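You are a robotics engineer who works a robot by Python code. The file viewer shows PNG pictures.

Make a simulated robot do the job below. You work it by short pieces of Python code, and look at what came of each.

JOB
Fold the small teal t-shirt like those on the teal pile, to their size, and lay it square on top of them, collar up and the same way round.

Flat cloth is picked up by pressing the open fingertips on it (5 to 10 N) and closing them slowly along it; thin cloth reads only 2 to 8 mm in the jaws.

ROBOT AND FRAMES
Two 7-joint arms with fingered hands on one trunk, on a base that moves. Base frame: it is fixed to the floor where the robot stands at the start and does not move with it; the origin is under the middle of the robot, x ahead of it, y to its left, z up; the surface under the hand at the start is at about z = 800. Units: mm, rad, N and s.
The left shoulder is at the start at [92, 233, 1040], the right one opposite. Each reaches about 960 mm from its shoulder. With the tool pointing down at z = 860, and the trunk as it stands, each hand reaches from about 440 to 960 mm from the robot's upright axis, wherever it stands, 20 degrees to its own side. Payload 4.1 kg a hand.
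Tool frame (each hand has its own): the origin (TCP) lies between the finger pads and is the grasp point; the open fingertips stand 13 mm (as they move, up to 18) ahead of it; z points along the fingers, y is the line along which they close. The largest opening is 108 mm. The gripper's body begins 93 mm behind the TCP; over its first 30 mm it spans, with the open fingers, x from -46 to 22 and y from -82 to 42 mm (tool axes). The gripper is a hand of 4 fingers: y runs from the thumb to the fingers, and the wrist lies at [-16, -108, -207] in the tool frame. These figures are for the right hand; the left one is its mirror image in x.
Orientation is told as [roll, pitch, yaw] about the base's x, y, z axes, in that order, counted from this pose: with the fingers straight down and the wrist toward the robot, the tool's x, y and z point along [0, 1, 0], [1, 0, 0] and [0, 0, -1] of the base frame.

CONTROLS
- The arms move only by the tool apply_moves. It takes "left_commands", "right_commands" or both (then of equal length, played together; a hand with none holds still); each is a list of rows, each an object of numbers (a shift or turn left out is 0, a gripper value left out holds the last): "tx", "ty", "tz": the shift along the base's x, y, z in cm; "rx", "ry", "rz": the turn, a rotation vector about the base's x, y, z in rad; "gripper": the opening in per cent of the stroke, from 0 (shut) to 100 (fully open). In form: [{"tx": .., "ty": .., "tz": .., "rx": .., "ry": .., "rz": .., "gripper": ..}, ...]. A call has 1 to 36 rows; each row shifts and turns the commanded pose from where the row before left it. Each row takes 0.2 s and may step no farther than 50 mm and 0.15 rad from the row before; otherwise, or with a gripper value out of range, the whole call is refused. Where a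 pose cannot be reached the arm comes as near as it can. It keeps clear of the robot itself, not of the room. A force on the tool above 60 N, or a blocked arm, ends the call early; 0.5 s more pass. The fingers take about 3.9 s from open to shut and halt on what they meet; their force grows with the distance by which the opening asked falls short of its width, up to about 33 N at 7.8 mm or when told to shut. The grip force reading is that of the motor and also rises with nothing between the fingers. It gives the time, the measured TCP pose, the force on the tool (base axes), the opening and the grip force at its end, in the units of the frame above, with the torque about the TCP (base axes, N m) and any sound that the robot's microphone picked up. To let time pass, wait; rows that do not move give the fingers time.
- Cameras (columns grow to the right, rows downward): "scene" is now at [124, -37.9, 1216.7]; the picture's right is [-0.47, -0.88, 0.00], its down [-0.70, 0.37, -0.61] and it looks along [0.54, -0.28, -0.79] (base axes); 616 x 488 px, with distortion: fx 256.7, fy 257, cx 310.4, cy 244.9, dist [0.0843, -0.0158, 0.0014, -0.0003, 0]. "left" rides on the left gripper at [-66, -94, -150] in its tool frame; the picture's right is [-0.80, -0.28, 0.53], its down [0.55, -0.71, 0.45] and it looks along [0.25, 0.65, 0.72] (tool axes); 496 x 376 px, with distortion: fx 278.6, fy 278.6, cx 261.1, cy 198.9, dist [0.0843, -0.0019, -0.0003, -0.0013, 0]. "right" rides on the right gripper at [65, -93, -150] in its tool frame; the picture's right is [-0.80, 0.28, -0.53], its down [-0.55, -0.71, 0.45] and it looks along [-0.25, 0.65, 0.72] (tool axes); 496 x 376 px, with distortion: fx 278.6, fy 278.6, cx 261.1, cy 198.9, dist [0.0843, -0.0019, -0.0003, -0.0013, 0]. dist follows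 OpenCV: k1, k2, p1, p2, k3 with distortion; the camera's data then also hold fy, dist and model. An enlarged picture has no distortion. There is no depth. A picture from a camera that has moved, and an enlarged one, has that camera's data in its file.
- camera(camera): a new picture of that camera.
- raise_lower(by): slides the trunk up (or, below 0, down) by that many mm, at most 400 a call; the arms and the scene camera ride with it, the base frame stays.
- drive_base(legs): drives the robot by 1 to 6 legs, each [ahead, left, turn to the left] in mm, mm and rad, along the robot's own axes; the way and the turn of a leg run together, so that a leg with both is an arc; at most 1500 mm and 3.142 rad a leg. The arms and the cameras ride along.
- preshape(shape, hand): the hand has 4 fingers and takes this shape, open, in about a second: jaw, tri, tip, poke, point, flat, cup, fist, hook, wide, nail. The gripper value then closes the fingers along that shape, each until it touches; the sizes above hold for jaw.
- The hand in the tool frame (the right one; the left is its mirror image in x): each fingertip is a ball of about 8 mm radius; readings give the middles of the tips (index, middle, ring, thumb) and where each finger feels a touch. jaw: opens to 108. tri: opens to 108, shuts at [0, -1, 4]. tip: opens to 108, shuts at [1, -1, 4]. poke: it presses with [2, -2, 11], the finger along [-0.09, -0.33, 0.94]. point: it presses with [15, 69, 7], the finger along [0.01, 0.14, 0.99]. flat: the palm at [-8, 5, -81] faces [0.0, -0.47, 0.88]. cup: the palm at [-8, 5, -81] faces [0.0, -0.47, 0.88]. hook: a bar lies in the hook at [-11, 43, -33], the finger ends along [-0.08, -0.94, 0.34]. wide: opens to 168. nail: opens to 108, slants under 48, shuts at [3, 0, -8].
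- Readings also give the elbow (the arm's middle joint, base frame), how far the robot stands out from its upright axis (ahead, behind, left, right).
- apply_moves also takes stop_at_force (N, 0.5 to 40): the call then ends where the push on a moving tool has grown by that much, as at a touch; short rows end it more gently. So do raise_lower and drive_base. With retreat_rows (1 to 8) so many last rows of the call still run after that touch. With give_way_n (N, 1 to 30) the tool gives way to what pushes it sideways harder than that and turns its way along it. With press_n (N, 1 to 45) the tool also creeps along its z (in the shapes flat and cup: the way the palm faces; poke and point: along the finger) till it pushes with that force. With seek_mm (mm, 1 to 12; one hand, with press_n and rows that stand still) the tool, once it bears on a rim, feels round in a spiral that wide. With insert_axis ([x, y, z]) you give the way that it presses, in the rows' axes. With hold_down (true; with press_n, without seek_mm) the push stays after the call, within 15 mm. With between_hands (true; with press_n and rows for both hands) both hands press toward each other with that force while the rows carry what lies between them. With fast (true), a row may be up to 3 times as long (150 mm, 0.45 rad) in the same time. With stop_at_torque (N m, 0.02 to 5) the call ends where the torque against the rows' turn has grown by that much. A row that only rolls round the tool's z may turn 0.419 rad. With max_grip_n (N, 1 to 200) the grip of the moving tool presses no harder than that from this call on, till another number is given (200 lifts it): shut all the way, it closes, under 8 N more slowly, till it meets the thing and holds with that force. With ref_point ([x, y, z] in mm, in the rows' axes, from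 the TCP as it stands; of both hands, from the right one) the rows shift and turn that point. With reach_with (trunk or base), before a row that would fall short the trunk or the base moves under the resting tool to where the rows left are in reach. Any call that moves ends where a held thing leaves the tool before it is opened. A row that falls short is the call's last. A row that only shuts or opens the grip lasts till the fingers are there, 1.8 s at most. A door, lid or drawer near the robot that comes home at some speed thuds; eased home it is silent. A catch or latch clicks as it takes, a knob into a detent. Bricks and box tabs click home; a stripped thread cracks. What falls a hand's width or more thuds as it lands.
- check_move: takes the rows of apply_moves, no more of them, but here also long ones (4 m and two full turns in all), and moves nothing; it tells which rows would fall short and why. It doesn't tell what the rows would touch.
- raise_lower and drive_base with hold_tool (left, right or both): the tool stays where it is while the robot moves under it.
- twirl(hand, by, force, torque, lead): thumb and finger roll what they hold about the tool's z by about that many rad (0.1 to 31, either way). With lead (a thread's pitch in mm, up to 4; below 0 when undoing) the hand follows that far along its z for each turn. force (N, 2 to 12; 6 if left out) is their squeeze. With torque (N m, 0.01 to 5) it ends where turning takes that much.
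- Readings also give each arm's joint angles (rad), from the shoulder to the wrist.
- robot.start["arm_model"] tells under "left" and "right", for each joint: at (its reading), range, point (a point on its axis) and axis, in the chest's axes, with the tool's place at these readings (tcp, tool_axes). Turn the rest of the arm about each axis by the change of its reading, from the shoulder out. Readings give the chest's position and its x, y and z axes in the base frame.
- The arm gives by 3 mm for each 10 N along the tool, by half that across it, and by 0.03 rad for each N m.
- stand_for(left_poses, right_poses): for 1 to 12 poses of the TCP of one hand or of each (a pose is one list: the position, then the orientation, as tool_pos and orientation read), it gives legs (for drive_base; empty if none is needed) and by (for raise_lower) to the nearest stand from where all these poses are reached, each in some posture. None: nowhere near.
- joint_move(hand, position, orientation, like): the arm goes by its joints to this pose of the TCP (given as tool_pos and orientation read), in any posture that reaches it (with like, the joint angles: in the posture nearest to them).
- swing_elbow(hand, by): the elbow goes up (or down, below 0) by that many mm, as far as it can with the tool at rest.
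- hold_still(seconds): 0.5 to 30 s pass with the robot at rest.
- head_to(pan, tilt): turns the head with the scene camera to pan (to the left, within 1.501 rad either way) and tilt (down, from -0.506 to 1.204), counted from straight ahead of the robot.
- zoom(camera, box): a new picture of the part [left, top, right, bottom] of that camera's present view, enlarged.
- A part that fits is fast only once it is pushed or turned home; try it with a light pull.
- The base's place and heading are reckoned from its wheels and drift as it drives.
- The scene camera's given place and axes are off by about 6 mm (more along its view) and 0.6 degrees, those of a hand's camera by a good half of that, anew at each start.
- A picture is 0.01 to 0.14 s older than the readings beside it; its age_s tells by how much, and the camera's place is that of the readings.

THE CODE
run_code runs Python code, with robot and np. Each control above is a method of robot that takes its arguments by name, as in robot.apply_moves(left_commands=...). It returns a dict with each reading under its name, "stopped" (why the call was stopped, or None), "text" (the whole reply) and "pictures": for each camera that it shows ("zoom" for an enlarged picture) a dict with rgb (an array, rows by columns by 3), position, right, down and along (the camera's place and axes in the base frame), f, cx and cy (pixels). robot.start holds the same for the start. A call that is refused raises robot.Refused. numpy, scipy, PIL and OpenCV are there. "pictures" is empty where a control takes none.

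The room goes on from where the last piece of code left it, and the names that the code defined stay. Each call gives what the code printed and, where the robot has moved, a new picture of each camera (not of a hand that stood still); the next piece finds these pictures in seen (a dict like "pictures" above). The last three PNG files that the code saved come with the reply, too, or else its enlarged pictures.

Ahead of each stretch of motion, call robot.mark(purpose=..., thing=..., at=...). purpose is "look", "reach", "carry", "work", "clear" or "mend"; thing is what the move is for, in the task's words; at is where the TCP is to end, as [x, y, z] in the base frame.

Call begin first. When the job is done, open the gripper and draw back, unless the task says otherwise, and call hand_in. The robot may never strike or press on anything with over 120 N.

Request:
begin()

```text
The code runs in /workdir/runs/start0.
t: 0.0
left_tool_pos: [639.6, 92.1, 1027.2]
left_orientation: [0.002, 0.002, 0.0]
left_wrist_force: [0.0, 0.0, 0.0]
left_moment: [0.0, 0.0, 0.0]
left_width: 107.7
left_gripper_force: 0.0
left_shape: jaw
left_fingertips: [[-8.8, 61.4, 4.4], [9.6, 62.3, 3.4], [27.8, 61.7, 0.1], [7.1, -60.4, 2.7]]
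left_joint angles: [1.578, 0.902, -0.99, 2.012, 1.225, -1.702, 1.375]
left_elbow: [422.0, 414.0, 1116.0]
right_tool_pos: [517.9, -399.2, 1096.5]
right_orientation: [0.0, 0.002, 0.0]
right_wrist_force: [0.0, 0.0, 0.0]
right_moment: [0.0, 0.0, 0.0]
right_width: 108.0
right_gripper_force: 0.1
right_shape: jaw
right_fingertips: [[8.4, 60.9, 3.7], [-10.4, 62.2, 4.3], [-27.5, 62.2, 0.2], [-7.1, -60.9, 1.7]]
right_joint angles: [0.974, 1.58, -0.173, 2.154, 1.604, -1.695, 0.852]
right_elbow: [201.0, -597.0, 1099.0]
trunk travel left (down, up): [-525.0, 415.0]
robot x, y, heading: [-0.6, -0.3, -0.004]
stands out: [720.0, 290.0, 480.0, 670.0]
chest position: [3.9, -1.2, 1018.4]
chest axes: [[1.0, 0.0001, -0.0037], [-0.0001, 1.0, 0.0012], [0.0037, -0.0012, 1.0]]
head pan, tilt: [-0.485, 0.913]
at 0 s; pictures: scene, right, left
```

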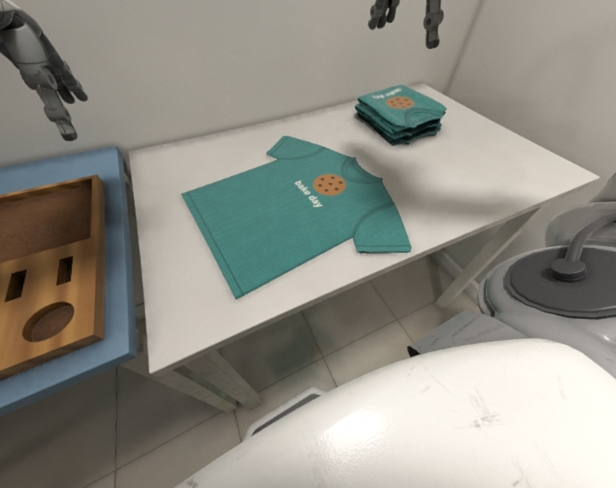

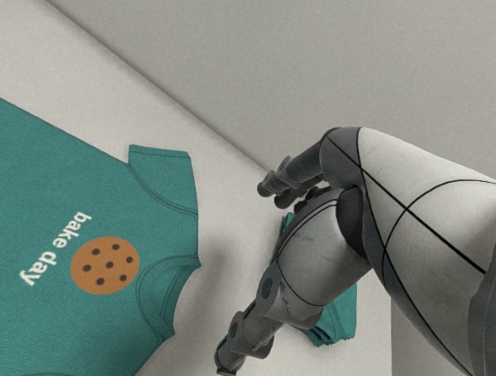

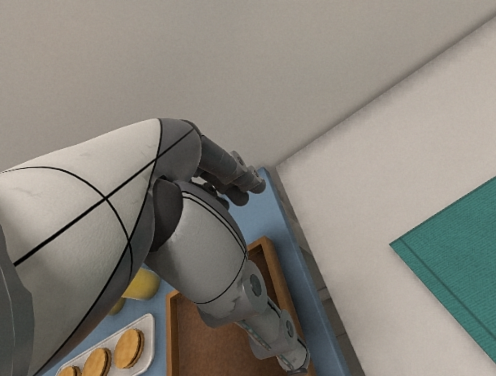

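```python
import numpy as np, cv2, json
from PIL import Image
S=robot.start
print(S.keys())
for k,p in S['pictures'].items():
    print(k,{a:(b if a!='rgb' else b.shape) for a,b in p.items()})
z1=robot.zoom(camera='scene',box=[340,65,470,165])
z2=robot.zoom(camera='scene',box=[165,110,435,320])
for z in (z1,z2):
    p=z['pictures']['zoom']; print({a:(b if a!='rgb' else b.shape) for a,b in p.items()})
```

```text
dict_keys(['stopped', 'text', 't', 'left_tool_pos', 'left_orientation', 'left_wrist_force', 'left_moment', 'left_width', 'left_gripper_force', 'left_shape', 'left_fingertips', 'left_joint angles', 'left_elbow', 'right_tool_pos', 'right_orientation', 'right_wrist_force', 'right_moment', 'right_width', 'right_gripper_force', 'right_shape', 'right_fingertips', 'right_joint angles', 'right_elbow', 'trunk travel left (down, up)', 'robot x, y, heading', 'stands out', 'chest position', 'chest axes', 'head pan, tilt', 'pictures', 'arm_model'])
scene {'position': array([ 124. ,  -37.9, 1216.7]), 'right': array([-4.658e-01, -8.849e-01,  7.000e-04]), 'down': array([-0.7022,  0.3692, -0.6088]), 'along': array([ 0.5384, -0.2841, -0.7934]), 'f': 256.7, 'cx': 310.4, 'cy': 244.9, 'fy': 257.0, 'dist': array([ 0.0843, -0.0158,  0.0014, -0.0003,  0.    ]), 'model': 'radial', 'age_s': 0.129, 'rgb': (488, 616, 3)}
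right {'position': array([ 425. , -333.4, 1246.3]), 'right': array([ 0.2846, -0.7967,  0.5332]), 'down': array([-0.7062, -0.5503, -0.4455]), 'along': array([ 0.6484, -0.2497, -0.7192]), 'f': 278.6, 'cx': 261.1, 'cy': 198.9, 'fy': 278.6, 'dist': array([ 0.0843, -0.0019, -0.0003, -0.0013,  0.    ]), 'model': 'radial', 'age_s': 0.107, 'rgb': (376, 496, 3)}
left {'position': array([ 546. ,   26.2, 1177.8]), 'right': array([-0.2834, -0.7977, -0.5323]), 'down': array([-0.7062,  0.5491, -0.4468]), 'along': array([ 0.6488,  0.2493, -0.719 ]), 'f': 278.6, 'cx': 261.1, 'cy': 198.9, 'fy': 278.6, 'dist': array([ 0.0843, -0.0019, -0.0003, -0.0013,  0.    ]), 'model': 'radial', 'age_s': 0.126, 'rgb': (376, 496, 3)}
{'position': array([ 124. ,  -37.9, 1216.7]), 'right': array([-4.658e-01, -8.849e-01,  7.000e-04]), 'down': array([-0.7022,  0.3692, -0.6088]), 'along': array([ 0.5384, -0.2841, -0.7934]), 'f': 1257.2, 'cx': -140.5, 'cy': 859.0, 'age_s': 0.129, 'rgb': (488, 616, 3)}
{'position': array([ 124. ,  -37.9, 1216.7]), 'right': array([-4.658e-01, -8.849e-01,  7.000e-04]), 'down': array([-0.7022,  0.3692, -0.6088]), 'along': array([ 0.5384, -0.2841, -0.7934]), 'f': 598.8, 'cx': 330.5, 'cy': 311.2, 'age_s': 0.129, 'rgb': (488, 616, 3)}
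at 0 s; pictures: 002_zoom.png, 003_zoom.png
```

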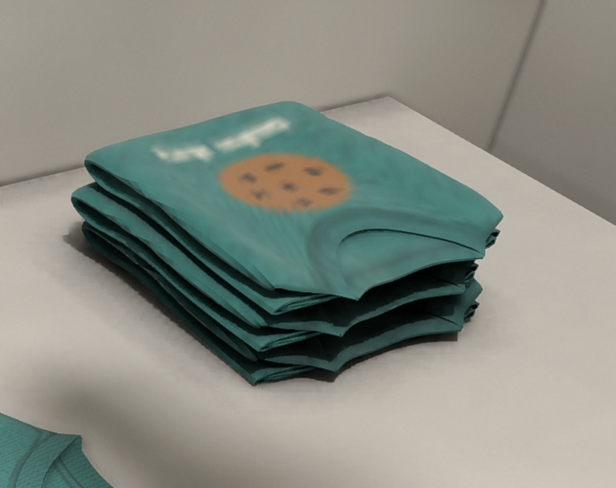

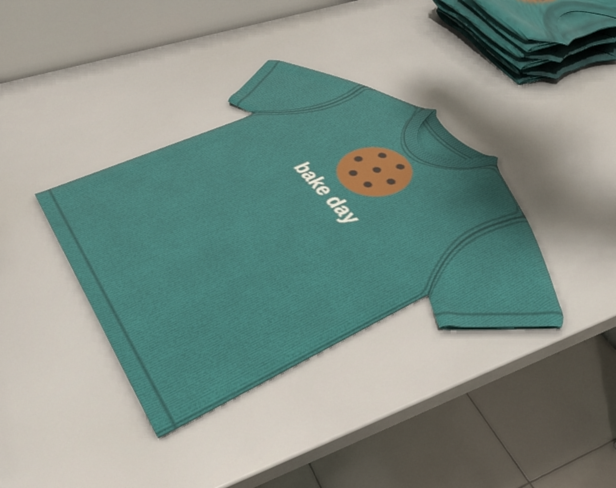

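```python
def K(p): return np.array([[p['f'],0,p['cx']],[0,p.get('fy',p['f']),p['cy']],[0,0,1.]])
def Rm(p): return np.array([p['right'],p['down'],p['along']],float)
def dist(p): return np.array(p.get('dist',np.zeros(5)),float)
def proj(p,P):
    P=np.asarray(P,float).reshape(-1,3)
    c=(P-np.array(p['position']))@Rm(p).T
    x=c[:,0]/c[:,2];y=c[:,1]/c[:,2]
    k1,k2,p1,p2,k3=dist(p)
    r2=x*x+y*y; d=1+k1*r2+k2*r2*r2+k3*r2**3
    xd=x*d+2*p1*x*y+p2*(r2+2*x*x); yd=y*d+p1*(r2+2*y*y)+2*p2*x*y
    u=np.stack([p['f']*xd+p['cx'],p.get('fy',p['f'])*yd+p['cy']],1)
    u[(c[:,2]<=0)|(r2>3.2)]=-1e4
    return u
def ray(p,uv):
    n=cv2.undistortPoints(np.array([[uv]],float),K(p),dist(p))[0,0]
    d=Rm(p).T@np.array([n[0],n[1],1.]); return d/np.linalg.norm(d)
def onz(p,uv,z=800):
    d=ray(p,uv); o=np.array(p['position'],float); return o+d*(z-o[2])/d[2]
def tri(obs):
    A=np.zeros((3,3));b=np.zeros(3)
    for p,uv in obs:
        d=ray(p,uv);M=np.eye(3)-np.outer(d,d);A+=M;b+=M@np.array(p['position'],float)
    X=np.linalg.solve(A,b)
    return X,[np.round(proj(p,X)[0]-uv,1) for p,uv in obs]
def ortho(p,x0,x1,y0,y1,z=800,s=1.0,grid=50):
    # picture: up=+x, right=-y
    xs=x1-np.arange(int((x1-x0)*s))/s; ys=y1-np.arange(int((y1-y0)*s))/s
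    X,Y=np.meshgrid(xs,ys,indexing='ij')
    u=proj(p,np.stack([X.ravel(),Y.ravel(),np.full(X.size,z)],1)).astype(np.float32)
    im=cv2.remap(np.ascontiguousarray(p['rgb']),u[:,0].reshape(X.shape),u[:,1].reshape(X.shape),cv2.INTER_CUBIC)
    if grid:
        ov=im.copy()
        for x in range(int(np.ceil(x0/grid))*grid,int(x1)+1,grid):
            r=int(round((x1-x)*s)); cv2.line(ov,(0,r),(im.shape[1],r),(255,255,0),1)
        for y in range(int(np.ceil(y0/grid))*grid,int(y1)+1,grid):
            c=int(round((y1-y)*s)); cv2.line(ov,(c,0),(c,im.shape[0]),(255,255,0),1)
        im=cv2.addWeighted(im,.7,ov,.3,0)
        for x in range(int(np.ceil(x0/grid))*grid,int(x1)+1,grid):
            r=int(round((x1-x)*s)); cv2.putText(im,str(x),(2,r-2),0,.4,(255,0,0),1)
        for y in range(int(np.ceil(y0/grid))*grid,int(y1)+1,grid):
            c=int(round((y1-y)*s)); cv2.putText(im,str(y),(c+2,12),0,.4,(255,0,0),1)
    return im
def save(im,n): Image.fromarray(im).save(n)
P0=S['pictures']; Z1=z1['pictures']['zoom']; Z2=z2['pictures']['zoom']
save(ortho(P0['scene'],200,900,-950,200,s=1.0),'o_scene.png')
save(ortho(Z2,250,800,-500,100,s=1.6),'o_z2.png')
save(ortho(P0['right'],250,900,-800,100,s=1.2),'o_right.png')
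```

```text
at 0 s; pictures: o_scene.png, o_z2.png, o_right.png
```

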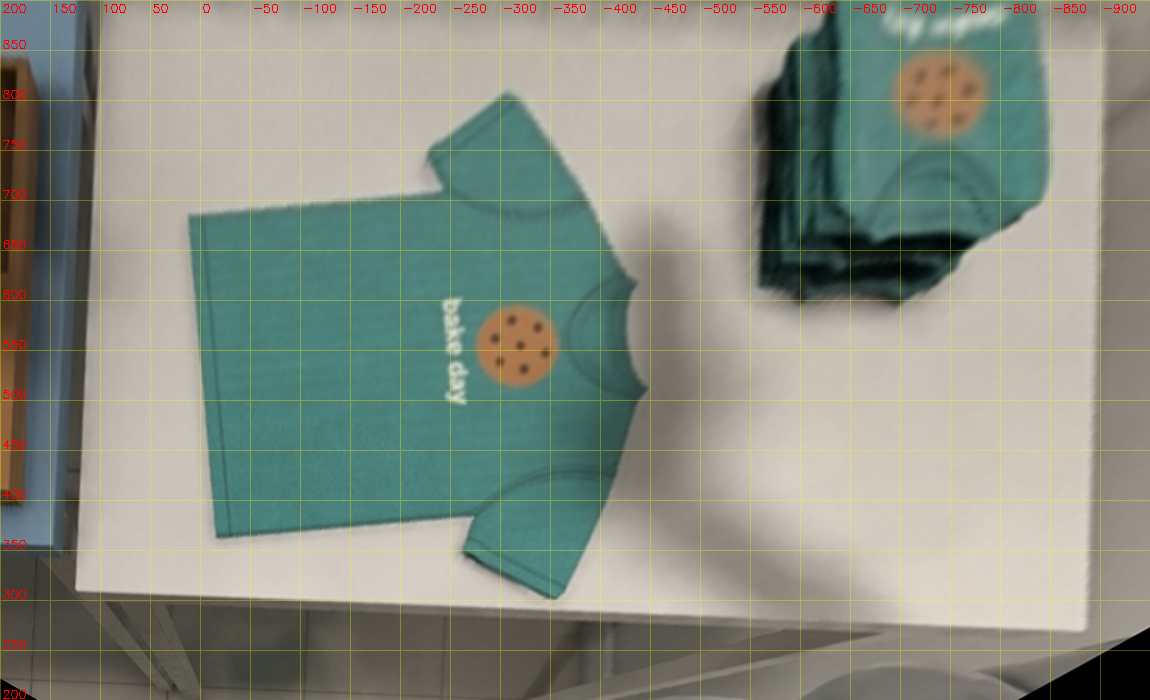

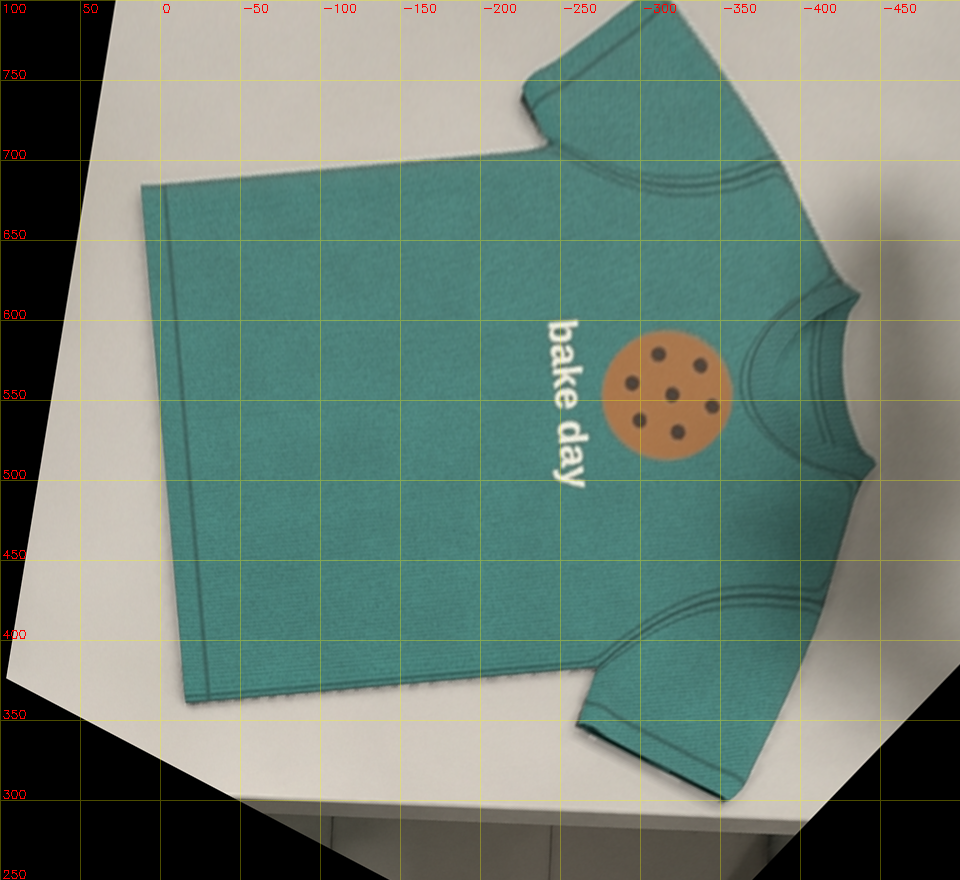

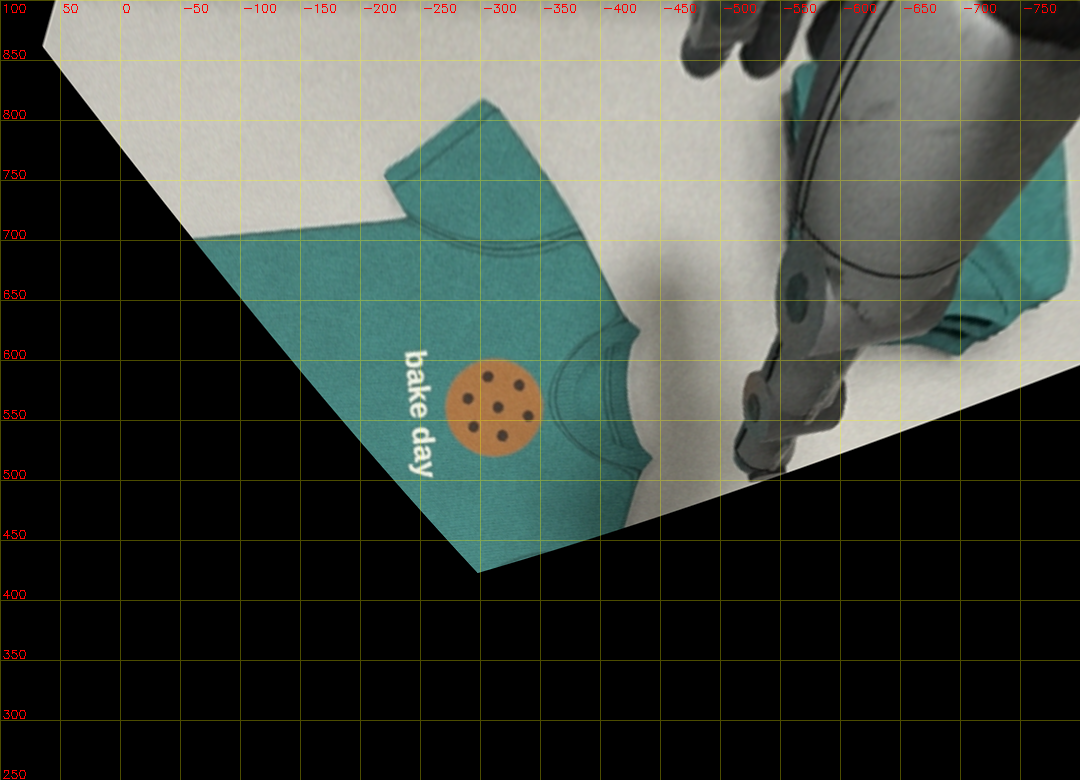

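```python
za=robot.zoom(camera='scene',box=[350,75,453,157])['pictures']['zoom']
zb=robot.zoom(camera='right',box=[270,270,400,368])['pictures']['zoom']
zc=robot.zoom(camera='scene',box=[330,195,433,277])['pictures']['zoom']
save(cv2.resize(za['rgb'],None,fx=2,fy=2,interpolation=cv2.INTER_CUBIC),'a.png')
save(zb['rgb'],'b.png'); save(zc['rgb'],'c.png')
print(json.dumps(S['arm_model'],default=lambda o:np.round(o,4).tolist()))
```

```text
{"left": {"at": [1.57813, 0.90268, -0.98978, 2.01202, 1.22505, -1.70239, 1.37584], "range": [[-1.15192, 2.96706], [-0.40143, 2.56563], [-2.56563, 2.56563], [0.03491, 2.51327], [-2.86234, 2.86234], [-2.00713, 2.00713], [-3.00197, 3.00197]], "point": [[66.2, 166.8, 0.4], [87.9, 234.0, 21.3], [182.4, 296.0, 41.5], [417.8, 414.8, 98.9], [455.2, 316.4, 131.6], [522.3, 110.7, 219.9], [555.6, 110.7, 176.2]], "axis": [[0.0011, -0.9557, -0.2944], [-0.0109, -0.2944, 0.9556], [-0.8231, -0.54, -0.1757], [0.3207, -0.1867, -0.9286], [-0.0723, 0.9727, -0.2205], [-0.7798, -0.193, -0.5955], [-0.6069, 0.0002, 0.7947]], "slides": [false, false, false, false, false, false, false], "tcp": [631.8, 94.4, 13.7], "tool_axes": [[0.0007, 1.0, 0.0003], [1.0, -0.0007, 0.0064], [0.0064, 0.0003, -1.0]]}, "right": {"at": [0.9732, 1.58022, -0.17279, 2.15321, 1.60413, -1.69524, 0.85224], "range": [[-1.15192, 2.96706], [-0.40143, 2.56563], [-2.56563, 2.56563], [0.03491, 2.51327], [-2.86234, 2.86234], [-2.00713, 2.00713], [-3.00197, 3.00197]], "point": [[66.2, -164.5, 0.7], [84.1, -235.2, 10.0], [111.3, -345.8, 25.0], [196.3, -595.6, 81.6], [261.4, -537.5, 148.9], [400.2, -412.5, 289.5], [433.6, -412.6, 245.7]], "axis": [[-0.0011, -0.955, 0.2966], [-0.5597, -0.2452, -0.7916], [0.2363, -0.9628, 0.1312], [-0.6862, -0.0698, 0.724], [0.4445, 0.7477, 0.4934], [0.5984, -0.6577,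 0.4576], [0.6063, -0.0016, -0.7952]], "slides": [false, false, false, false, false, false, false], "tcp": [509.6, -396.7, 83.1], "tool_axes": [[0.0004, 1.0, -0.0017], [1.0, -0.0004, 0.0057], [0.0057, -0.0017, -1.0]]}}
at 0 s; pictures: a.png, b.png, c.png
```

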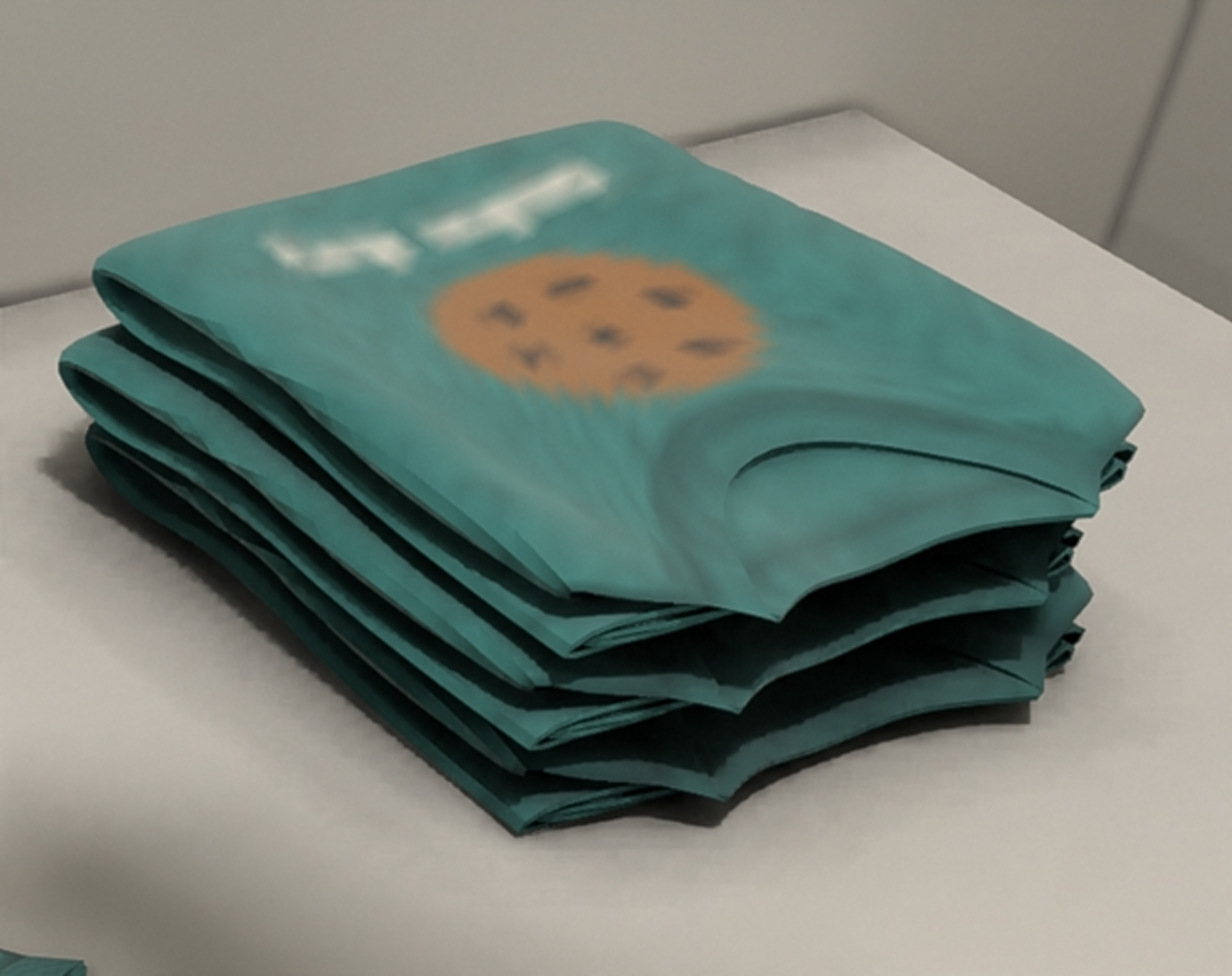

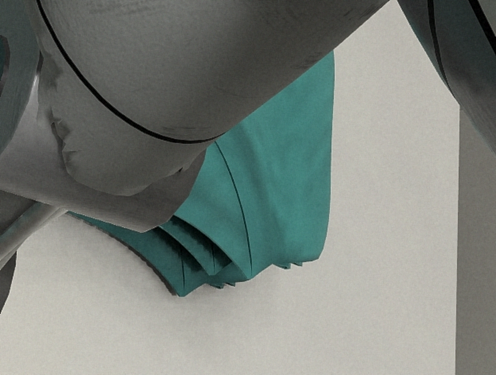

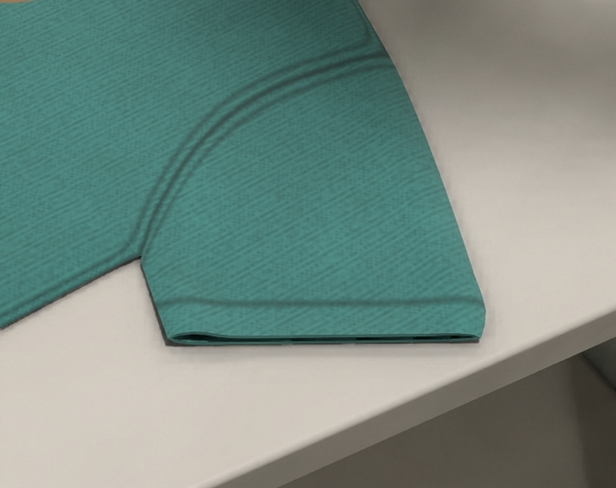

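```python
def fromortho(c,r,x1,y1,s,z=800): return np.array([x1-r/s,y1-c/s,z])
# same features in the two orthos -> triangulate
feat={'cookie':((672,395),(498,407)),'collarF':((860,295),(640,331)),'collarN':((876,464),(652,458)),'pitF':((551,145),(407,218))}
for k,(a,b) in feat.items():
    ua=proj(Z2,fromortho(*a,800,100,1.6))[0]; ub=proj(P0['right'],fromortho(*b,900,100,1.2))[0]
    print(k,tri([(Z2,ua),(P0['right'],ub)]))
for k,(a,b) in {'topTipR':((1097,515),(249,281)),'topShR':((1143,410),(321,257)),'botTipR':((1042,695),(182,296)),'midTipR':((1046,600),(212,276))}.items():
    print(k,tri([(za,np.array(a)/2),(zb,np.array(b,float))]))
for z in (845,850,855,860):
    print(z,{k:np.round(onz(za,np.array(v)/2,z)[:2]).tolist() for k,v in dict(shL=(568,593),shR=(1143,410),tipL=(778,620),tipR=(1097,515),foldL=(95,268),foldR=(610,122),ckL=(432,318),ckR=(768,335)).items()})
print('bottom',{k:np.round(onz(za,np.array(v)/2,802)[:2]).tolist() for k,v in dict(hemL=(518,835),hemR=(1075,662),foldL=(100,480)).items()})
save(np.hstack([ortho(za,550,900,-800,-500,z=z,s=2) for z in (803,855)]),'a.png')
```

```text
cookie (array([ 557.67706386, -318.03561092,  799.46094325]), [array([-3.8, -1.5]), array([0.5, 3.1])])
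collarF (array([ 621.48726284, -436.65503996,  798.31231853]), [array([-3.5, -1.1]), array([0.6, 2.6])])
collarN (array([ 515.7661536 , -447.16682025,  797.05952918]), [array([-4.1, -0.7]), array([0.8, 3.3])])
pitF (array([ 713.88275566, -242.45334342,  800.7351592 ]), [array([-3.1, -2.1]), array([0.3, 2.5])])
topTipR (array([ 606.53250651, -707.14538479,  840.95882847]), [array([-9.5,  1.1]), array([5.3, 8.5])])
topShR (array([ 633.63184102, -746.57449434,  845.22789053]), [array([-9.4,  1.4]), array([5.4, 8.1])])
botTipR (array([ 601.16803458, -704.88925625,  799.21135225]), [array([-10.5,   0.8]), array([5.4, 9.6])])
midTipR (array([ 608.56071826, -703.1773923 ,  820.28170551]), [array([-9.8,  0.9]), array([5.2, 8.9])])
845 {'shL': [630.0, -572.0], 'shR': [633.0, -752.0], 'tipL': [598.0, -606.0], 'tipR': [600.0, -705.0], 'foldL': [815.0, -568.0], 'foldR': [823.0, -744.0], 'ckL': [752.0, -628.0], 'ckR': [706.0, -697.0]}
850 {'shL': [623.0, -565.0], 'shR': [626.0, -742.0], 'tipL': [592.0, -599.0], 'tipR': [594.0, -696.0], 'foldL': [806.0, -561.0], 'foldR': [814.0, -735.0], 'ckL': [744.0, -620.0], 'ckR': [698.0, -689.0]}
855 {'shL': [616.0, -558.0], 'shR': [619.0, -733.0], 'tipL': [586.0, -591.0], 'tipR': [587.0, -687.0], 'foldL': [797.0, -554.0], 'foldR': [804.0, -725.0], 'ckL': [735.0, -612.0], 'ckR': [690.0, -680.0]}
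860 {'shL': [609.0, -550.0], 'shR': [612.0, -723.0], 'tipL': [579.0, -583.0], 'tipR': [581.0, -678.0], 'foldL': [787.0, -547.0], 'foldR': [795.0, -716.0], 'ckL': [727.0, -604.0], 'ckR': [682.0, -671.0]}
bottom {'hemL': [607.0, -553.0], 'hemR': [604.0, -724.0], 'foldL': [792.0, -561.0]}
at 0 s; pictures: a.png
```

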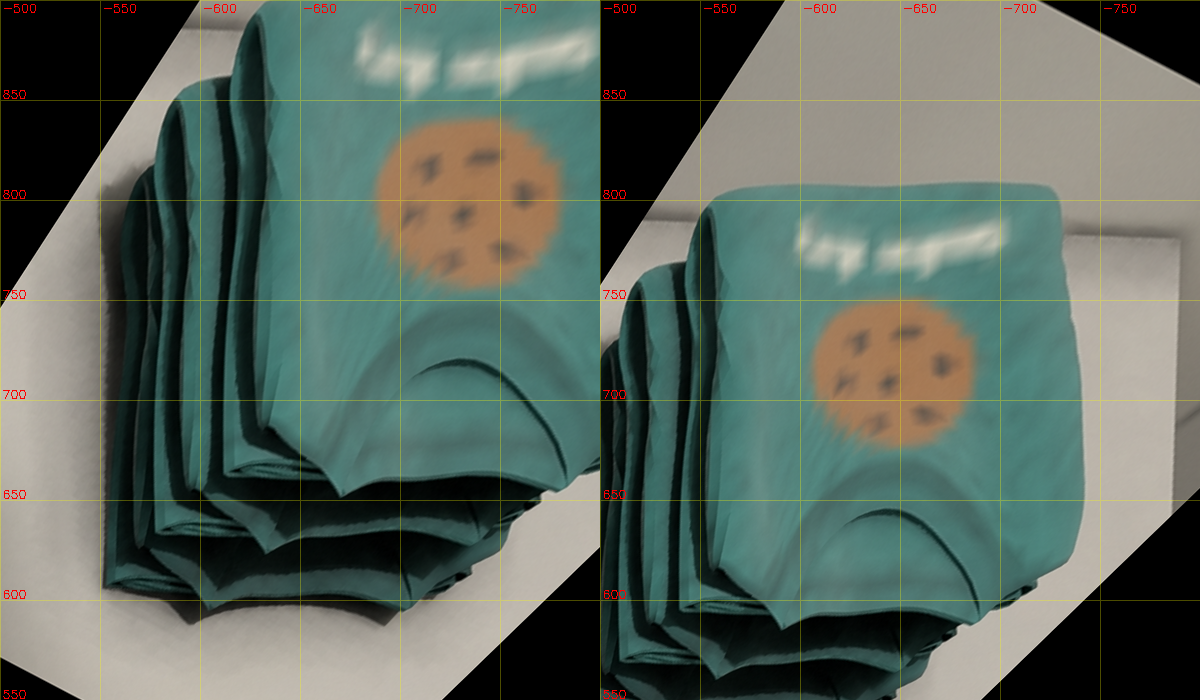

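```python
from scipy.spatial.transform import Rotation as Rot, Slerp
R0=np.array([[0,1,0],[1,0,0],[0,0,-1.]]).T
def Rof(o): return Rot.from_euler('xyz',o)
def show(r,keys=('t','stopped','left_tool_pos','left_orientation','left_wrist_force','left_width','left_gripper_force','right_tool_pos','right_orientation','right_wrist_force','right_width','right_gripper_force','robot x, y, heading','chest position')):
    for k in keys:
        if k in r: print(k,r[k])
# shirt frame (scene estimate shifted half way to the hand camera)
O=np.array([522.5+5,-2+4]); ang=np.radians(5.0)
U=np.array([np.sin(ang),-np.cos(ang)]); V=np.array([np.cos(ang),np.sin(ang)])
def sh(u,v,O=O,a=ang): return O+u*np.array([np.sin(a),-np.cos(a)])+v*np.array([np.cos(a),np.sin(a)])
print(sh(22,-90),sh(392,-90))
for rot,O2 in ((5,[600,0]),(30,[510,-30]),(45,[460,-60])):
    a=np.radians(rot);O2=np.array(O2,float)
    L=[[*sh(22,-90),815,0,0,ang],[*sh(22,-230,O2,a),1160,0,0,a],[*sh(22,90,O2,a),820,0,0,a],[*sh(22,-150,O2,a),815,0,0,a],[*sh(400,65,O2,a),815,0,0,a-np.pi/2-.4],[*sh(20,65,O2,a),830,0,0,a-np.pi/2-.4]]
    Rr=[[*sh(392,-90),815,0,0,ang],[*sh(392,-230,O2,a),1160,0,0,a],[*sh(392,90,O2,a),820,0,0,a],[*sh(330,-220,O2,a),815,0,0,a],[*sh(400,-65,O2,a),815,0,0,a-np.pi/2+.4],[*sh(20,-65,O2,a),830,0,0,a-np.pi/2+.4]]
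    L=np.round(L,3).tolist();Rr=np.round(Rr,3).tolist()
    print(rot,'first4',robot.stand_for(left_poses=L[:4],right_poses=Rr[:4])['text'])
    print(rot,'all',robot.stand_for(left_poses=L,right_poses=Rr)['text'])
# left camera view of the hem corner
print('hem far corner: left cam',onz(P0['left'],(389,244),801),'scene',onz(Z2,(36,194),801))
zl=robot.zoom(camera='left',box=[348,213,431,276])['pictures']['zoom']
```

```text
[439.75990351 -27.76030021] [ 472.00752833 -396.3523385 ]
5 first4 legs: []
by: 0.0
5 all legs: None
by: None
30 first4 legs: [[0.0, 0.0, 0.262]]
by: 0.0
30 all legs: [[75.0, -225.0, 0.0]]
by: 200.0
45 first4 legs: [[0.0, -150.0, 0.0], [0.0, 0.0, 0.262]]
by: 0.0
45 all legs: None
by: None
hem far corner: left cam [695.41455258  17.66756589 801.        ] scene [681.64170321  10.68794843 801.        ]
at 0 s; pictures: scene, 013_zoom.png
```

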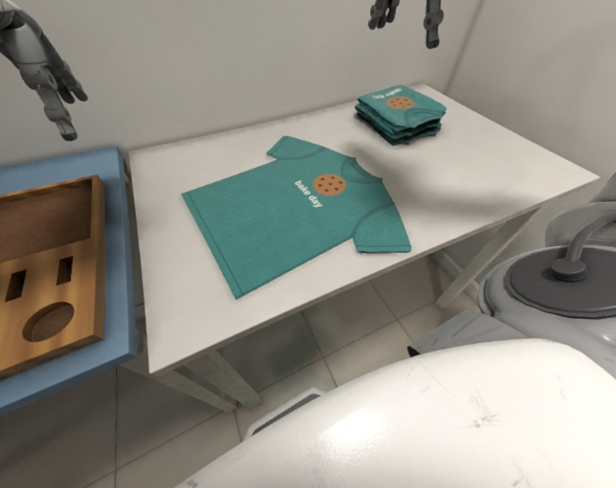

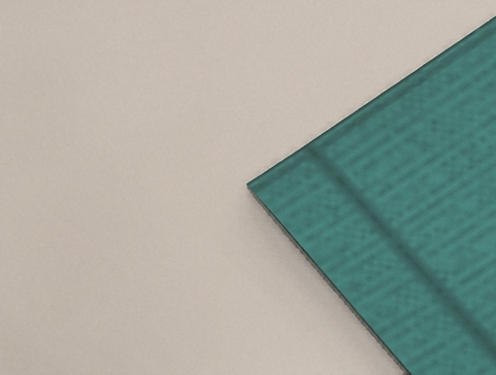

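```python
from scipy.optimize import least_squares
def corr(p,c):
    q=dict(p); R=Rm(p); 
    u,_,vt=np.linalg.svd(R); R=u@vt
    q['position']=np.array(p['position'])+R.T@c[:3]
    R2=Rot.from_rotvec(c[3:6]).as_matrix()@R
    q['right'],q['down'],q['along']=R2; return q
obs=[]
for k,(a,b) in feat.items():
    obs.append([('scene',Z2,proj(Z2,fromortho(*a,800,100,1.6))[0]),('right',P0['right'],proj(P0['right'],fromortho(*b,900,100,1.2))[0])])
obs.append([('scene',Z2,np.array([35.,194])),('left',zl,np.array([247.,185]))])
obs.append([('scene',za,np.array([1042,695])/2),('right',zb,np.array([182.,296]))])
def res(x):
    C={'scene':x[:6],'right':x[6:12],'left':x[12:18]}; zt=x[18]
    r=list(x[:3]/4)+list(x[3:6]/.007)+list(x[6:9]/2.2)+list(x[9:12]/.004)+list(x[12:15]/2.2)+list(x[15:18]/.004)+[(zt-802)/4]
    for i,o in enumerate(obs):
        z=zt+(8 if i==5 else 0)
        A=[onz(corr(p,C[n]),uv,z) for n,p,uv in o]
        r+=list((A[0]-A[1])[:2]/(1.5 if i<5 else 4))
    return np.array(r)
sol=least_squares(res,np.r_[np.zeros(18),802.]); x=sol.x
CAL={'scene':x[:6],'right':x[6:12],'left':x[12:18]}
print(np.round(x,4),np.round(sol.fun[19:],1))
Z2c=corr(Z2,CAL['scene']); zac=corr(za,CAL['scene'])
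pts=dict(hemF=(35,194),hemN=(160,438),tipF=(435,108),tipN=(498,157),pitN=(428,295),slN1=(438,328),slN2=(563,327),slF1=(229,102),slF2=(276,60))
W={k:onz(Z2c,v,x[18])[:2] for k,v in pts.items()}
for k in W: print(k,np.round(W[k],1))
O=(W['hemF']+W['hemN'])/2; d=(W['tipF']+W['tipN'])/2-O; ang=np.arctan2(d[0],-d[1]); print(O,np.degrees(ang),np.linalg.norm(d),np.linalg.norm(W['hemF']-W['hemN']))
U=np.array([np.sin(ang),-np.cos(ang)]); V=np.array([np.cos(ang),np.sin(ang)])
for k in W: print(k,np.round([(W[k]-O)@U,(W[k]-O)@V]))
def sh(u,v,O=O,a=ang): return O+u*np.array([np.sin(a),-np.cos(a)])+v*np.array([np.cos(a),np.sin(a)])
def rows_between(poses,g=None):
    rows=[]
    for a,b in zip(poses[:-1],poses[1:]):
        d=(np.array(b[:3])-a[:3])/10; rv=(Rof(b[3:6])*Rof(a[3:6]).inv()).as_rotvec()
        rows.append(dict(tx=d[0],ty=d[1],tz=d[2],rx=rv[0],ry=rv[1],rz=rv[2]))
    return [{k:float(v) for k,v in r.items()} for r in rows]
def virt(p,base,dz=0):
    c,s=np.cos(-base[2]),np.sin(-base[2]); q=np.array(p,float); d=q[:2]-base[:2]
    q[:2]=[c*d[0]-s*d[1],s*d[0]+c*d[1]]; q[2]-=dz; q[5]-=base[2]; return q
cur={h:np.r_[S[h+'_tool_pos'],S[h+'_orientation']] for h in('left','right')}
for rot,O2,base,dz in ((30,[510,-30],[-100,-220,0],150),(45,[460,-60],[-130,-260,0],150),(30,[510,-30],[-100,-220,0],0)):
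    a=np.radians(rot);O2=np.array(O2,float)
    L=[[*sh(22,-90),815,0,0,ang],[*sh(22,-180,O2,a),1160,0,0,a],[*sh(22,90,O2,a),820,0,0,a],[*sh(22,-150,O2,a),815,0,0,a],[*sh(22,-20,O2,a),850,0,0,a],[*sh(400,65,O2,a),815,0,0,a-np.pi/2-.4],[*sh(200,65,O2,a),1000,0,0,a-np.pi/2-.4],[*sh(20,65,O2,a),830,0,0,a-np.pi/2-.4]]
    Rr=[[*sh(392,-90),815,0,0,ang],[*sh(392,-180,O2,a),1160,0,0,a],[*sh(392,90,O2,a),820,0,0,a],[*sh(330,-220,O2,a),815,0,0,a],[*sh(330,50,O2,a),850,0,0,a],[*sh(400,-65,O2,a),815,0,0,a-np.pi/2+.4],[*sh(200,-65,O2,a),1000,0,0,a-np.pi/2+.4],[*sh(20,-65,O2,a),830,0,0,a-np.pi/2+.4]]
    r=robot.check_move(left_commands=rows_between([cur['left']]+[virt(p,np.array(base),dz) for p in L]),right_commands=rows_between([cur['right']]+[virt(p,np.array(base),dz) for p in Rr]))
    print(rot,base,dz,r['text'])
```

```text
[-3.47550e+00 -1.90700e+00 -2.42700e-01 -3.50000e-03  5.90000e-03
  1.10000e-03  8.34700e-01 -1.38000e-02  2.75000e-02 -1.00000e-04
 -1.20000e-03 -9.00000e-04  6.11000e-01  9.47500e-01 -4.28600e-01
  1.20000e-03 -1.00000e-03 -4.00000e-04  8.00679e+02] [ 0.  -0.3  0.2 -0.  -0.3 -0.1  0.3  0.1 -0.3 -0.  -0.4  0.3]
hemF [693.   17.9]
hemN [365.8 -12.7]
tipF [ 627.5 -435.2]
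tipN [ 518.1 -445.1]
pitN [ 389.2 -269.4]
slN1 [ 354.4 -256.8]
slN2 [ 305.3 -352.8]
slF1 [ 753.8 -222.1]
slF2 [ 813.9 -311.5]
[529.40833539   2.61199044] 5.595205195119593 444.84971663291765 328.57743875281193
hemF [  1. 164.]
hemN [  -1. -164.]
tipF [445.  55.]
tipN [444. -55.]
pitN [ 257. -166.]
slN1 [ 241. -199.]
slN2 [ 332. -258.]
slF1 [246. 201.]
slF2 [340. 253.]
30 [-100, -220, 0] 150 left hand would fall short: row 2, 3, 6, 7 (row 2: joint 4, 6 at its end (1 is at the shoulder); short by 221.0 mm and 0.244 rad; another posture of the arm reaches the last pose; with reach_with the robot looks for a place from which the rows are in reach)
right hand would fall short: row 7 (row 7: the arm would meet the other arm; short by 207.0 mm and 0.0 rad; another posture of the arm reaches the last pose; with reach_with the robot looks for a place from which the rows are in reach)
left fingertips at the last pose, as now bent (base frame): [[674.0, 145.0, 677.0], [693.0, 146.0, 677.0], [711.0, 148.0, 681.0], [675.0, 268.0, 679.0]]
right fingertips at the last pose, as now bent (base frame): [[617.0, 112.0, 677.0], [606.0, 96.0, 677.0], [595.0, 81.0, 681.0], [510.0, 172.0, 679.0]]
45 [-130, -260, 0] 150 left hand would fall short: row 6, 7 (row 6: the arm is stretched; short by 78.0 mm and 0.384 rad; another posture of the arm reaches the last pose; with reach_with the robot looks for a place from which the rows are in reach)
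right hand would fall short: row 3, 4, 7 (row 3: the arm is stretched; short by 117.0 mm and 0.0 rad; another posture of the arm reaches the last pose; with reach_with the robot looks for a place from which the rows are in reach)
left fingertips at the last pose, as now bent (base frame): [[663.0, 173.0, 677.0], [681.0, 179.0, 677.0], [698.0, 186.0, 681.0], [633.0, 292.0, 679.0]]
right fingertips at the last pose, as now bent (base frame): [[617.0, 126.0, 677.0], [611.0, 108.0, 677.0], [604.0, 92.0, 681.0], [498.0, 157.0, 679.0]]
30 [-100, -220, 0] 0 left hand would fall short: row 6, 7 (row 6: the arm is stretched; short by 64.0 mm and 0.314 rad; another posture of the arm reaches the last pose; with reach_with the robot looks for a place from which the rows are in reach)
right hand would fall short: row 7 (row 7: the arm would meet the other arm; short by 214.0 mm and 0.0 rad; another posture of the arm reaches the last pose; with reach_with the robot looks for a place from which the rows are in reach)
left fingertips at the last pose, as now bent (base frame): [[674.0, 145.0, 827.0], [693.0, 146.0, 827.0], [711.0, 148.0, 831.0], [675.0, 268.0, 829.0]]
right fingertips at the last pose, as now bent (base frame): [[617.0, 112.0, 827.0], [606.0, 96.0, 827.0], [595.0, 81.0, 831.0], [510.0, 172.0, 829.0]]
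at 0 s; pictures: scene
```

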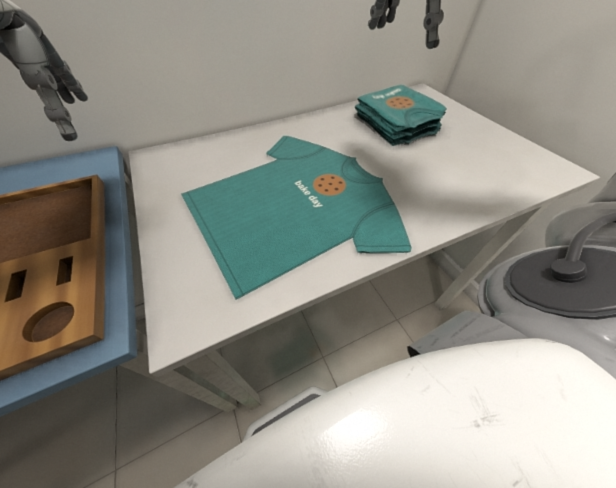

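```python
AM=S['arm_model']
def fk(h,q):
    m=AM[h]; R=np.eye(3); t=np.zeros(3); ax=[];pt=[]
    for i in range(7):
        a=np.array(m['axis'][i]);a=a/np.linalg.norm(a);p=np.array(m['point'][i])
        ax.append(R@a);pt.append(R@p+t)
        Ri=Rot.from_rotvec(a*(q[i]-m['at'][i])).as_matrix()
        t=t+R@(p-Ri@p); R=R@Ri
    return R@np.array(m['tcp'])+t, R@np.array(m['tool_axes']).T, np.array(ax),np.array(pt)
CH=np.array([8.,-1.2,1013.5])
def ik(h,pose,q0=None,dz=0,it=60):
    m=AM[h]; lo,hi=np.array(m['range']).T; q=np.array(m['at'] if q0 is None else q0,float)
    P=np.array(pose[:3])-CH-[0,0,dz]; Rt=Rof(pose[3:6]).as_matrix()@R0
    for k in range(it):
        p,R,ax,pt=fk(h,q)
        e=np.r_[(P-p)/300,Rot.from_matrix(Rt@R.T).as_rotvec()]
        J=np.vstack([np.cross(ax,p-pt).T/300,ax.T])
        Jp=J.T@np.linalg.inv(J@J.T+1e-3*np.eye(6))
        s=(q-(lo+hi)/2)/((hi-lo)/2)
        dq=Jp@e+(np.eye(7)-Jp@J)@(-0.25*s**7)*(k<it-10)
        q=np.clip(q+dq*min(1,.3/max(1e-9,abs(dq).max())),lo,hi)
    return q,np.linalg.norm(e),min((q-lo).min(),(hi-q).min()),pt[3]+CH+[0,0,dz]
for dz in (0,120):
  for z,yaw,pitch in ((815,0,0),(1160,0,0),(1160,0,-.5)):
    print('dz',dz,'z',z,'yaw',yaw,'pitch',pitch)
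    for y in (50,200,350):
        out=[]
        for X in range(300,951,50):
            q,e,mg,el=ik('left',[X,y,z,0,pitch,yaw],dz=dz,it=40); out.append('%d:%s'%(X,'%.2f'%mg if e<.01 else ' -- '))
        print('  y',y,' '.join(out))
```

```text
dz 0 z 815 yaw 0 pitch 0
  y 50 300: --  350: --  400: --  450: --  500:0.01 550:0.15 600:0.31 650:0.47 700:0.64 750:0.70 800:0.76 850:0.84 900:0.65 950: -- 
  y 200 300: --  350: --  400: --  450: --  500: --  550:0.05 600:0.20 650:0.37 700:0.55 750:0.75 800:0.83 850:0.89 900:0.89 950: -- 
  y 350 300: --  350: --  400: --  450: --  500: --  550:0.12 600:0.27 650:0.43 700:0.61 750:0.80 800:0.95 850:0.98 900:0.77 950: -- 
dz 0 z 1160 yaw 0 pitch 0
  y 50 300:0.10 350:0.14 400:0.21 450:0.30 500:0.40 550:0.49 600:0.51 650:0.52 700:0.52 750:0.53 800:0.53 850: --  900: --  950: -- 
  y 200 300:0.00 350:0.04 400:0.11 450:0.19 500:0.30 550:0.42 600:0.49 650:0.51 700:0.52 750:0.53 800:0.54 850:0.52 900: --  950: -- 
  y 350 300:0.12 350:0.16 400:0.20 450:0.28 500:0.38 550:0.43 600:0.46 650:0.49 700:0.52 750:0.53 800:0.54 850: --  900: --  950: -- 
dz 0 z 1160 yaw 0 pitch -0.5
  y 50 300: --  350: --  400: --  450: --  500:0.05 550:0.16 600:0.29 650:0.43 700:0.56 750:0.61 800:0.67 850:0.76 900:0.88 950:0.41
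  y 200 300: --  350: --  400: --  450: --  500: --  550:0.06 600:0.19 650:0.33 700:0.49 750:0.66 800:0.76 850:0.83 900:0.93 950:0.76
  y 350 300: --  350: --  400: --  450: --  500:0.05 550:0.15 600:0.27 650:0.40 700:0.55 750:0.72 800:0.90 850:0.95 900:1.02 950:0.60
dz 120 z 815 yaw 0 pitch 0
  y 50 300: --  350: --  400: --  450:0.02 500:0.14 550:0.28 600:0.42 650:0.58 700:0.71 750:0.79 800:0.88 850:0.79 900:0.33 950: -- 
  y 200 300: --  350: --  400: --  450: --  500:0.03 550:0.17 600:0.32 650:0.48 700:0.65 750:0.84 800:0.97 850:1.05 900:0.75 950: -- 
  y 350 300: --  350: --  400: --  450:0.00 500:0.11 550:0.24 600:0.38 650:0.53 700:0.70 750:0.89 800:1.11 850:1.08 900:0.60 950: -- 
dz 120 z 1160 yaw 0 pitch 0
  y 50 300: --  350: --  400: --  450:0.03 500:0.15 550:0.28 600:0.43 650:0.57 700:0.58 750:0.60 800:0.61 850:0.65 900: --  950: -- 
  y 200 300: --  350: --  400: --  450: --  500:0.04 550:0.18 600:0.33 650:0.49 700:0.60 750:0.62 800:0.64 850:0.67 900:0.42 950: -- 
  y 350 300: --  350: --  400: --  450:0.03 500:0.14 550:0.26 600:0.40 650:0.56 700:0.64 750:0.65 800:0.67 850:0.70 900: --  950: -- 
dz 120 z 1160 yaw 0 pitch -0.5
  y 50 300: --  350: --  400: --  450: --  500: --  550:0.00 600:0.13 650:0.29 700:0.45 750:0.60 800:0.69 850:0.79 900:0.91 950:0.83
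  y 200 300: --  350: --  400: --  450: --  500: --  550: --  600:0.03 650:0.19 700:0.35 750:0.52 800:0.71 850:0.90 900:1.00 950:1.02
  y 350 300: --  350: --  400: --  450: --  500: --  550: --  600:0.12 650:0.26 700:0.41 750:0.58 800:0.76 850:0.97 900:1.15 950:0.95
at 0 s; pictures: none, as the robot has not moved
```

```python
sc=corr(P0['scene'],CAL['scene'])
for n,uv in dict(farL=(129,151),farR=(420,85),nearR=(600,177),nearL=(150,373)).items(): print(n,np.round(onz(sc,uv,800)))
for uv in ((447,88),(462,50),(478,8)):
    d=ray(sc,uv);o=sc['position']
    print([np.round(o+d*(X-o[0])/d[0]).tolist() for X in (890,920,950)])
z=robot.zoom(camera='scene',box=[380,0,616,190])
z=robot.zoom(camera='scene',box=[380,150,616,340])
```

```text
farL [929. 104. 800.]
farR [ 887. -885.  800.]
nearR [ 278. -881.  800.]
nearL [315. 129. 800.]
[[890.0, -1042.0, 757.0], [920.0, -1082.0, 739.0], [950.0, -1121.0, 720.0]]
[[890.0, -1041.0, 876.0], [920.0, -1081.0, 863.0], [950.0, -1120.0, 849.0]]
[[890.0, -1038.0, 983.0], [920.0, -1077.0, 974.0], [950.0, -1117.0, 965.0]]
at 0 s; pictures: 019_zoom.png, 020_zoom.png
```

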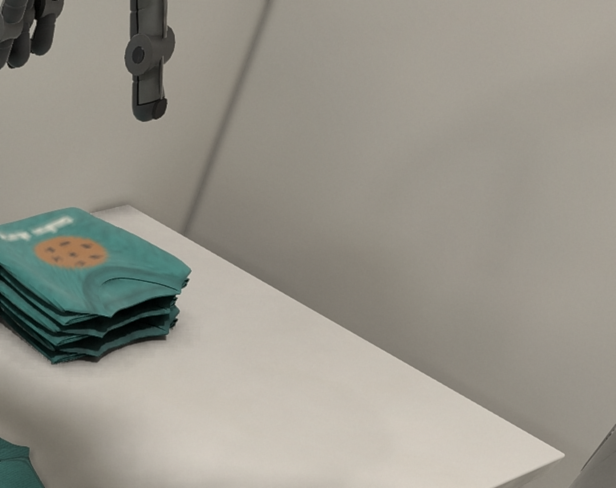

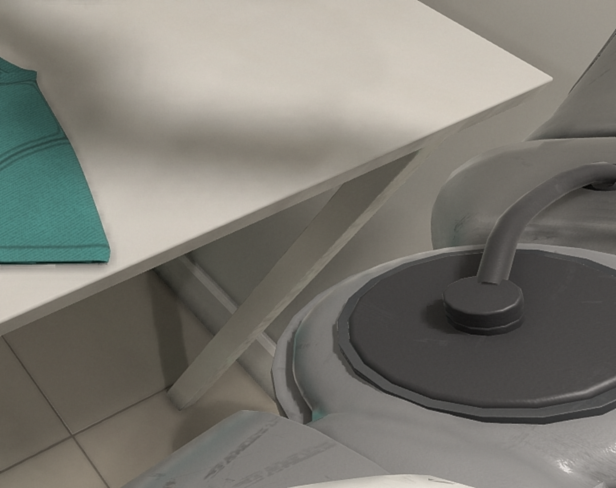

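```python
robot.mark(purpose='reach',thing='small teal t-shirt',at=[480,-396,815])
r=robot.drive_base(legs=[[-140,-205,0]]); show(r)
r=robot.raise_lower(by=120)
r=robot.head_to(pan=0,tilt=0.75); print(r['text'])
```

```text
t 6.3
stopped stopped in leg 1: the robot was blocked (the scanner: something stands in the base's way); the commanded pose is now the measured one
left_tool_pos [521.4, -84.6, 1027.1]
left_orientation [0.004, 0.002, -0.002]
left_wrist_force [-0.1, -2.6, -2.1]
left_width 107.7
left_gripper_force 0.1
right_tool_pos [398.9, -575.6, 1096.7]
right_orientation [0.002, 0.003, -0.002]
right_wrist_force [-1.2, 0.7, 0.1]
right_width 108.0
right_gripper_force 0.1
robot x, y, heading [-119.8, -175.9, 0.003]
chest position [-114.4, -176.6, 1018.4]
t: 9.7
left_tool_pos: [521.5, -84.8, 1147.0]
left_orientation: [0.004, 0.002, -0.002]
left_wrist_force: [-0.9, -0.1, 0.9]
left_moment: [-0.09, -0.11, 0.05]
left_width: 107.7
left_gripper_force: 0.2
left_shape: jaw
left_fingertips: [[-8.8, 61.4, 4.4], [9.6, 62.3, 3.4], [27.8, 61.7, 0.1], [7.1, -60.4, 2.7]]
left_joint angles: [1.576, 0.902, -0.99, 2.014, 1.225, -1.703, 1.377]
left_elbow: [305.0, 237.0, 1236.0]
right_tool_pos: [399.0, -575.7, 1216.5]
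right_orientation: [0.002, 0.003, -0.002]
right_wrist_force: [-1.3, 0.2, -1.0]
right_moment: [0.07, -0.1, -0.14]
right_width: 108.0
right_gripper_force: 0.1
right_shape: jaw
right_fingertips: [[8.4, 60.9, 3.7], [-10.4, 62.2, 4.3], [-27.5, 62.2, 0.2], [-7.1, -60.9, 1.7]]
right_joint angles: [0.97, 1.58, -0.169, 2.154, 1.604, -1.696, 0.853]
right_elbow: [81.0, -773.0, 1219.0]
trunk travel left (down, up): [-645.0, 295.0]
robot x, y, heading: [-119.8, -175.9, 0.003]
stands out: [720.0, 290.0, 480.0, 670.0]
chest position: [-114.0, -176.8, 1139.0]
chest axes: [[1.0, -0.0019, -0.0038], [0.0019, 1.0, 0.0012], [0.0038, -0.0012, 1.0]]
head pan, tilt: [-0.002, 0.752]
stops so far: 1
at 10 s; pictures: scene, right, left
```

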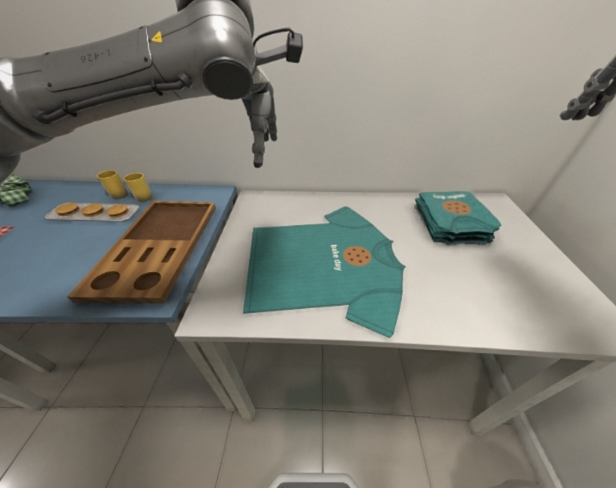

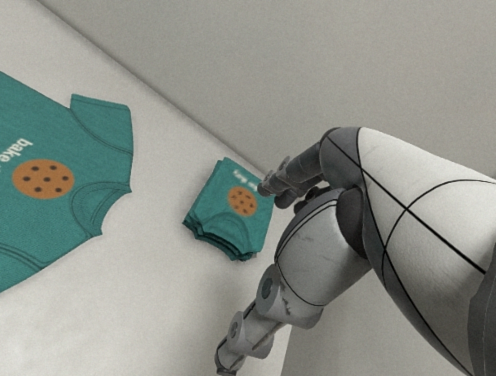

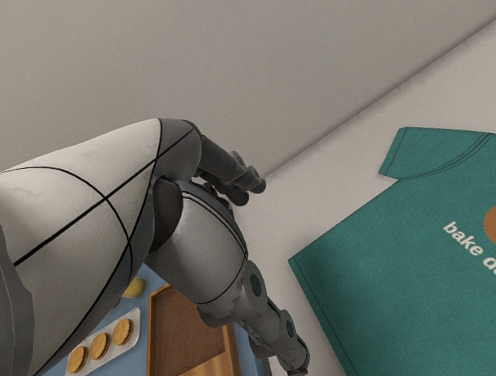

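```python
P1={k:v for k,v in seen.items()}
def Z(cam,box): return robot.zoom(camera=cam,box=box)['pictures']['zoom']
pz_r=Z('right',[160,150,310,264]); pz_s=Z('scene',[405,175,508,257]); sz=Z('scene',[225,190,425,348])
szc=corr(sz,CAL['scene'])
save(ortho(szc,280,850,-500,60,z=801,s=1.6),'a.png')
save(np.hstack([ortho(corr(pz_r,CAL['right']),550,880,-800,-500,z=855,s=2),ortho(corr(pz_s,CAL['scene']),550,880,-800,-500,z=855,s=2)]),'b.png')
save(np.hstack([ortho(corr(P1['left'],CAL['left']),280,850,-500,60,z=801,s=1.1),ortho(corr(P1['right'],CAL['right']),280,850,-500,60,z=801,s=1.1)]),'c.png')
```

```text
at 10 s; pictures: a.png, b.png, c.png
```

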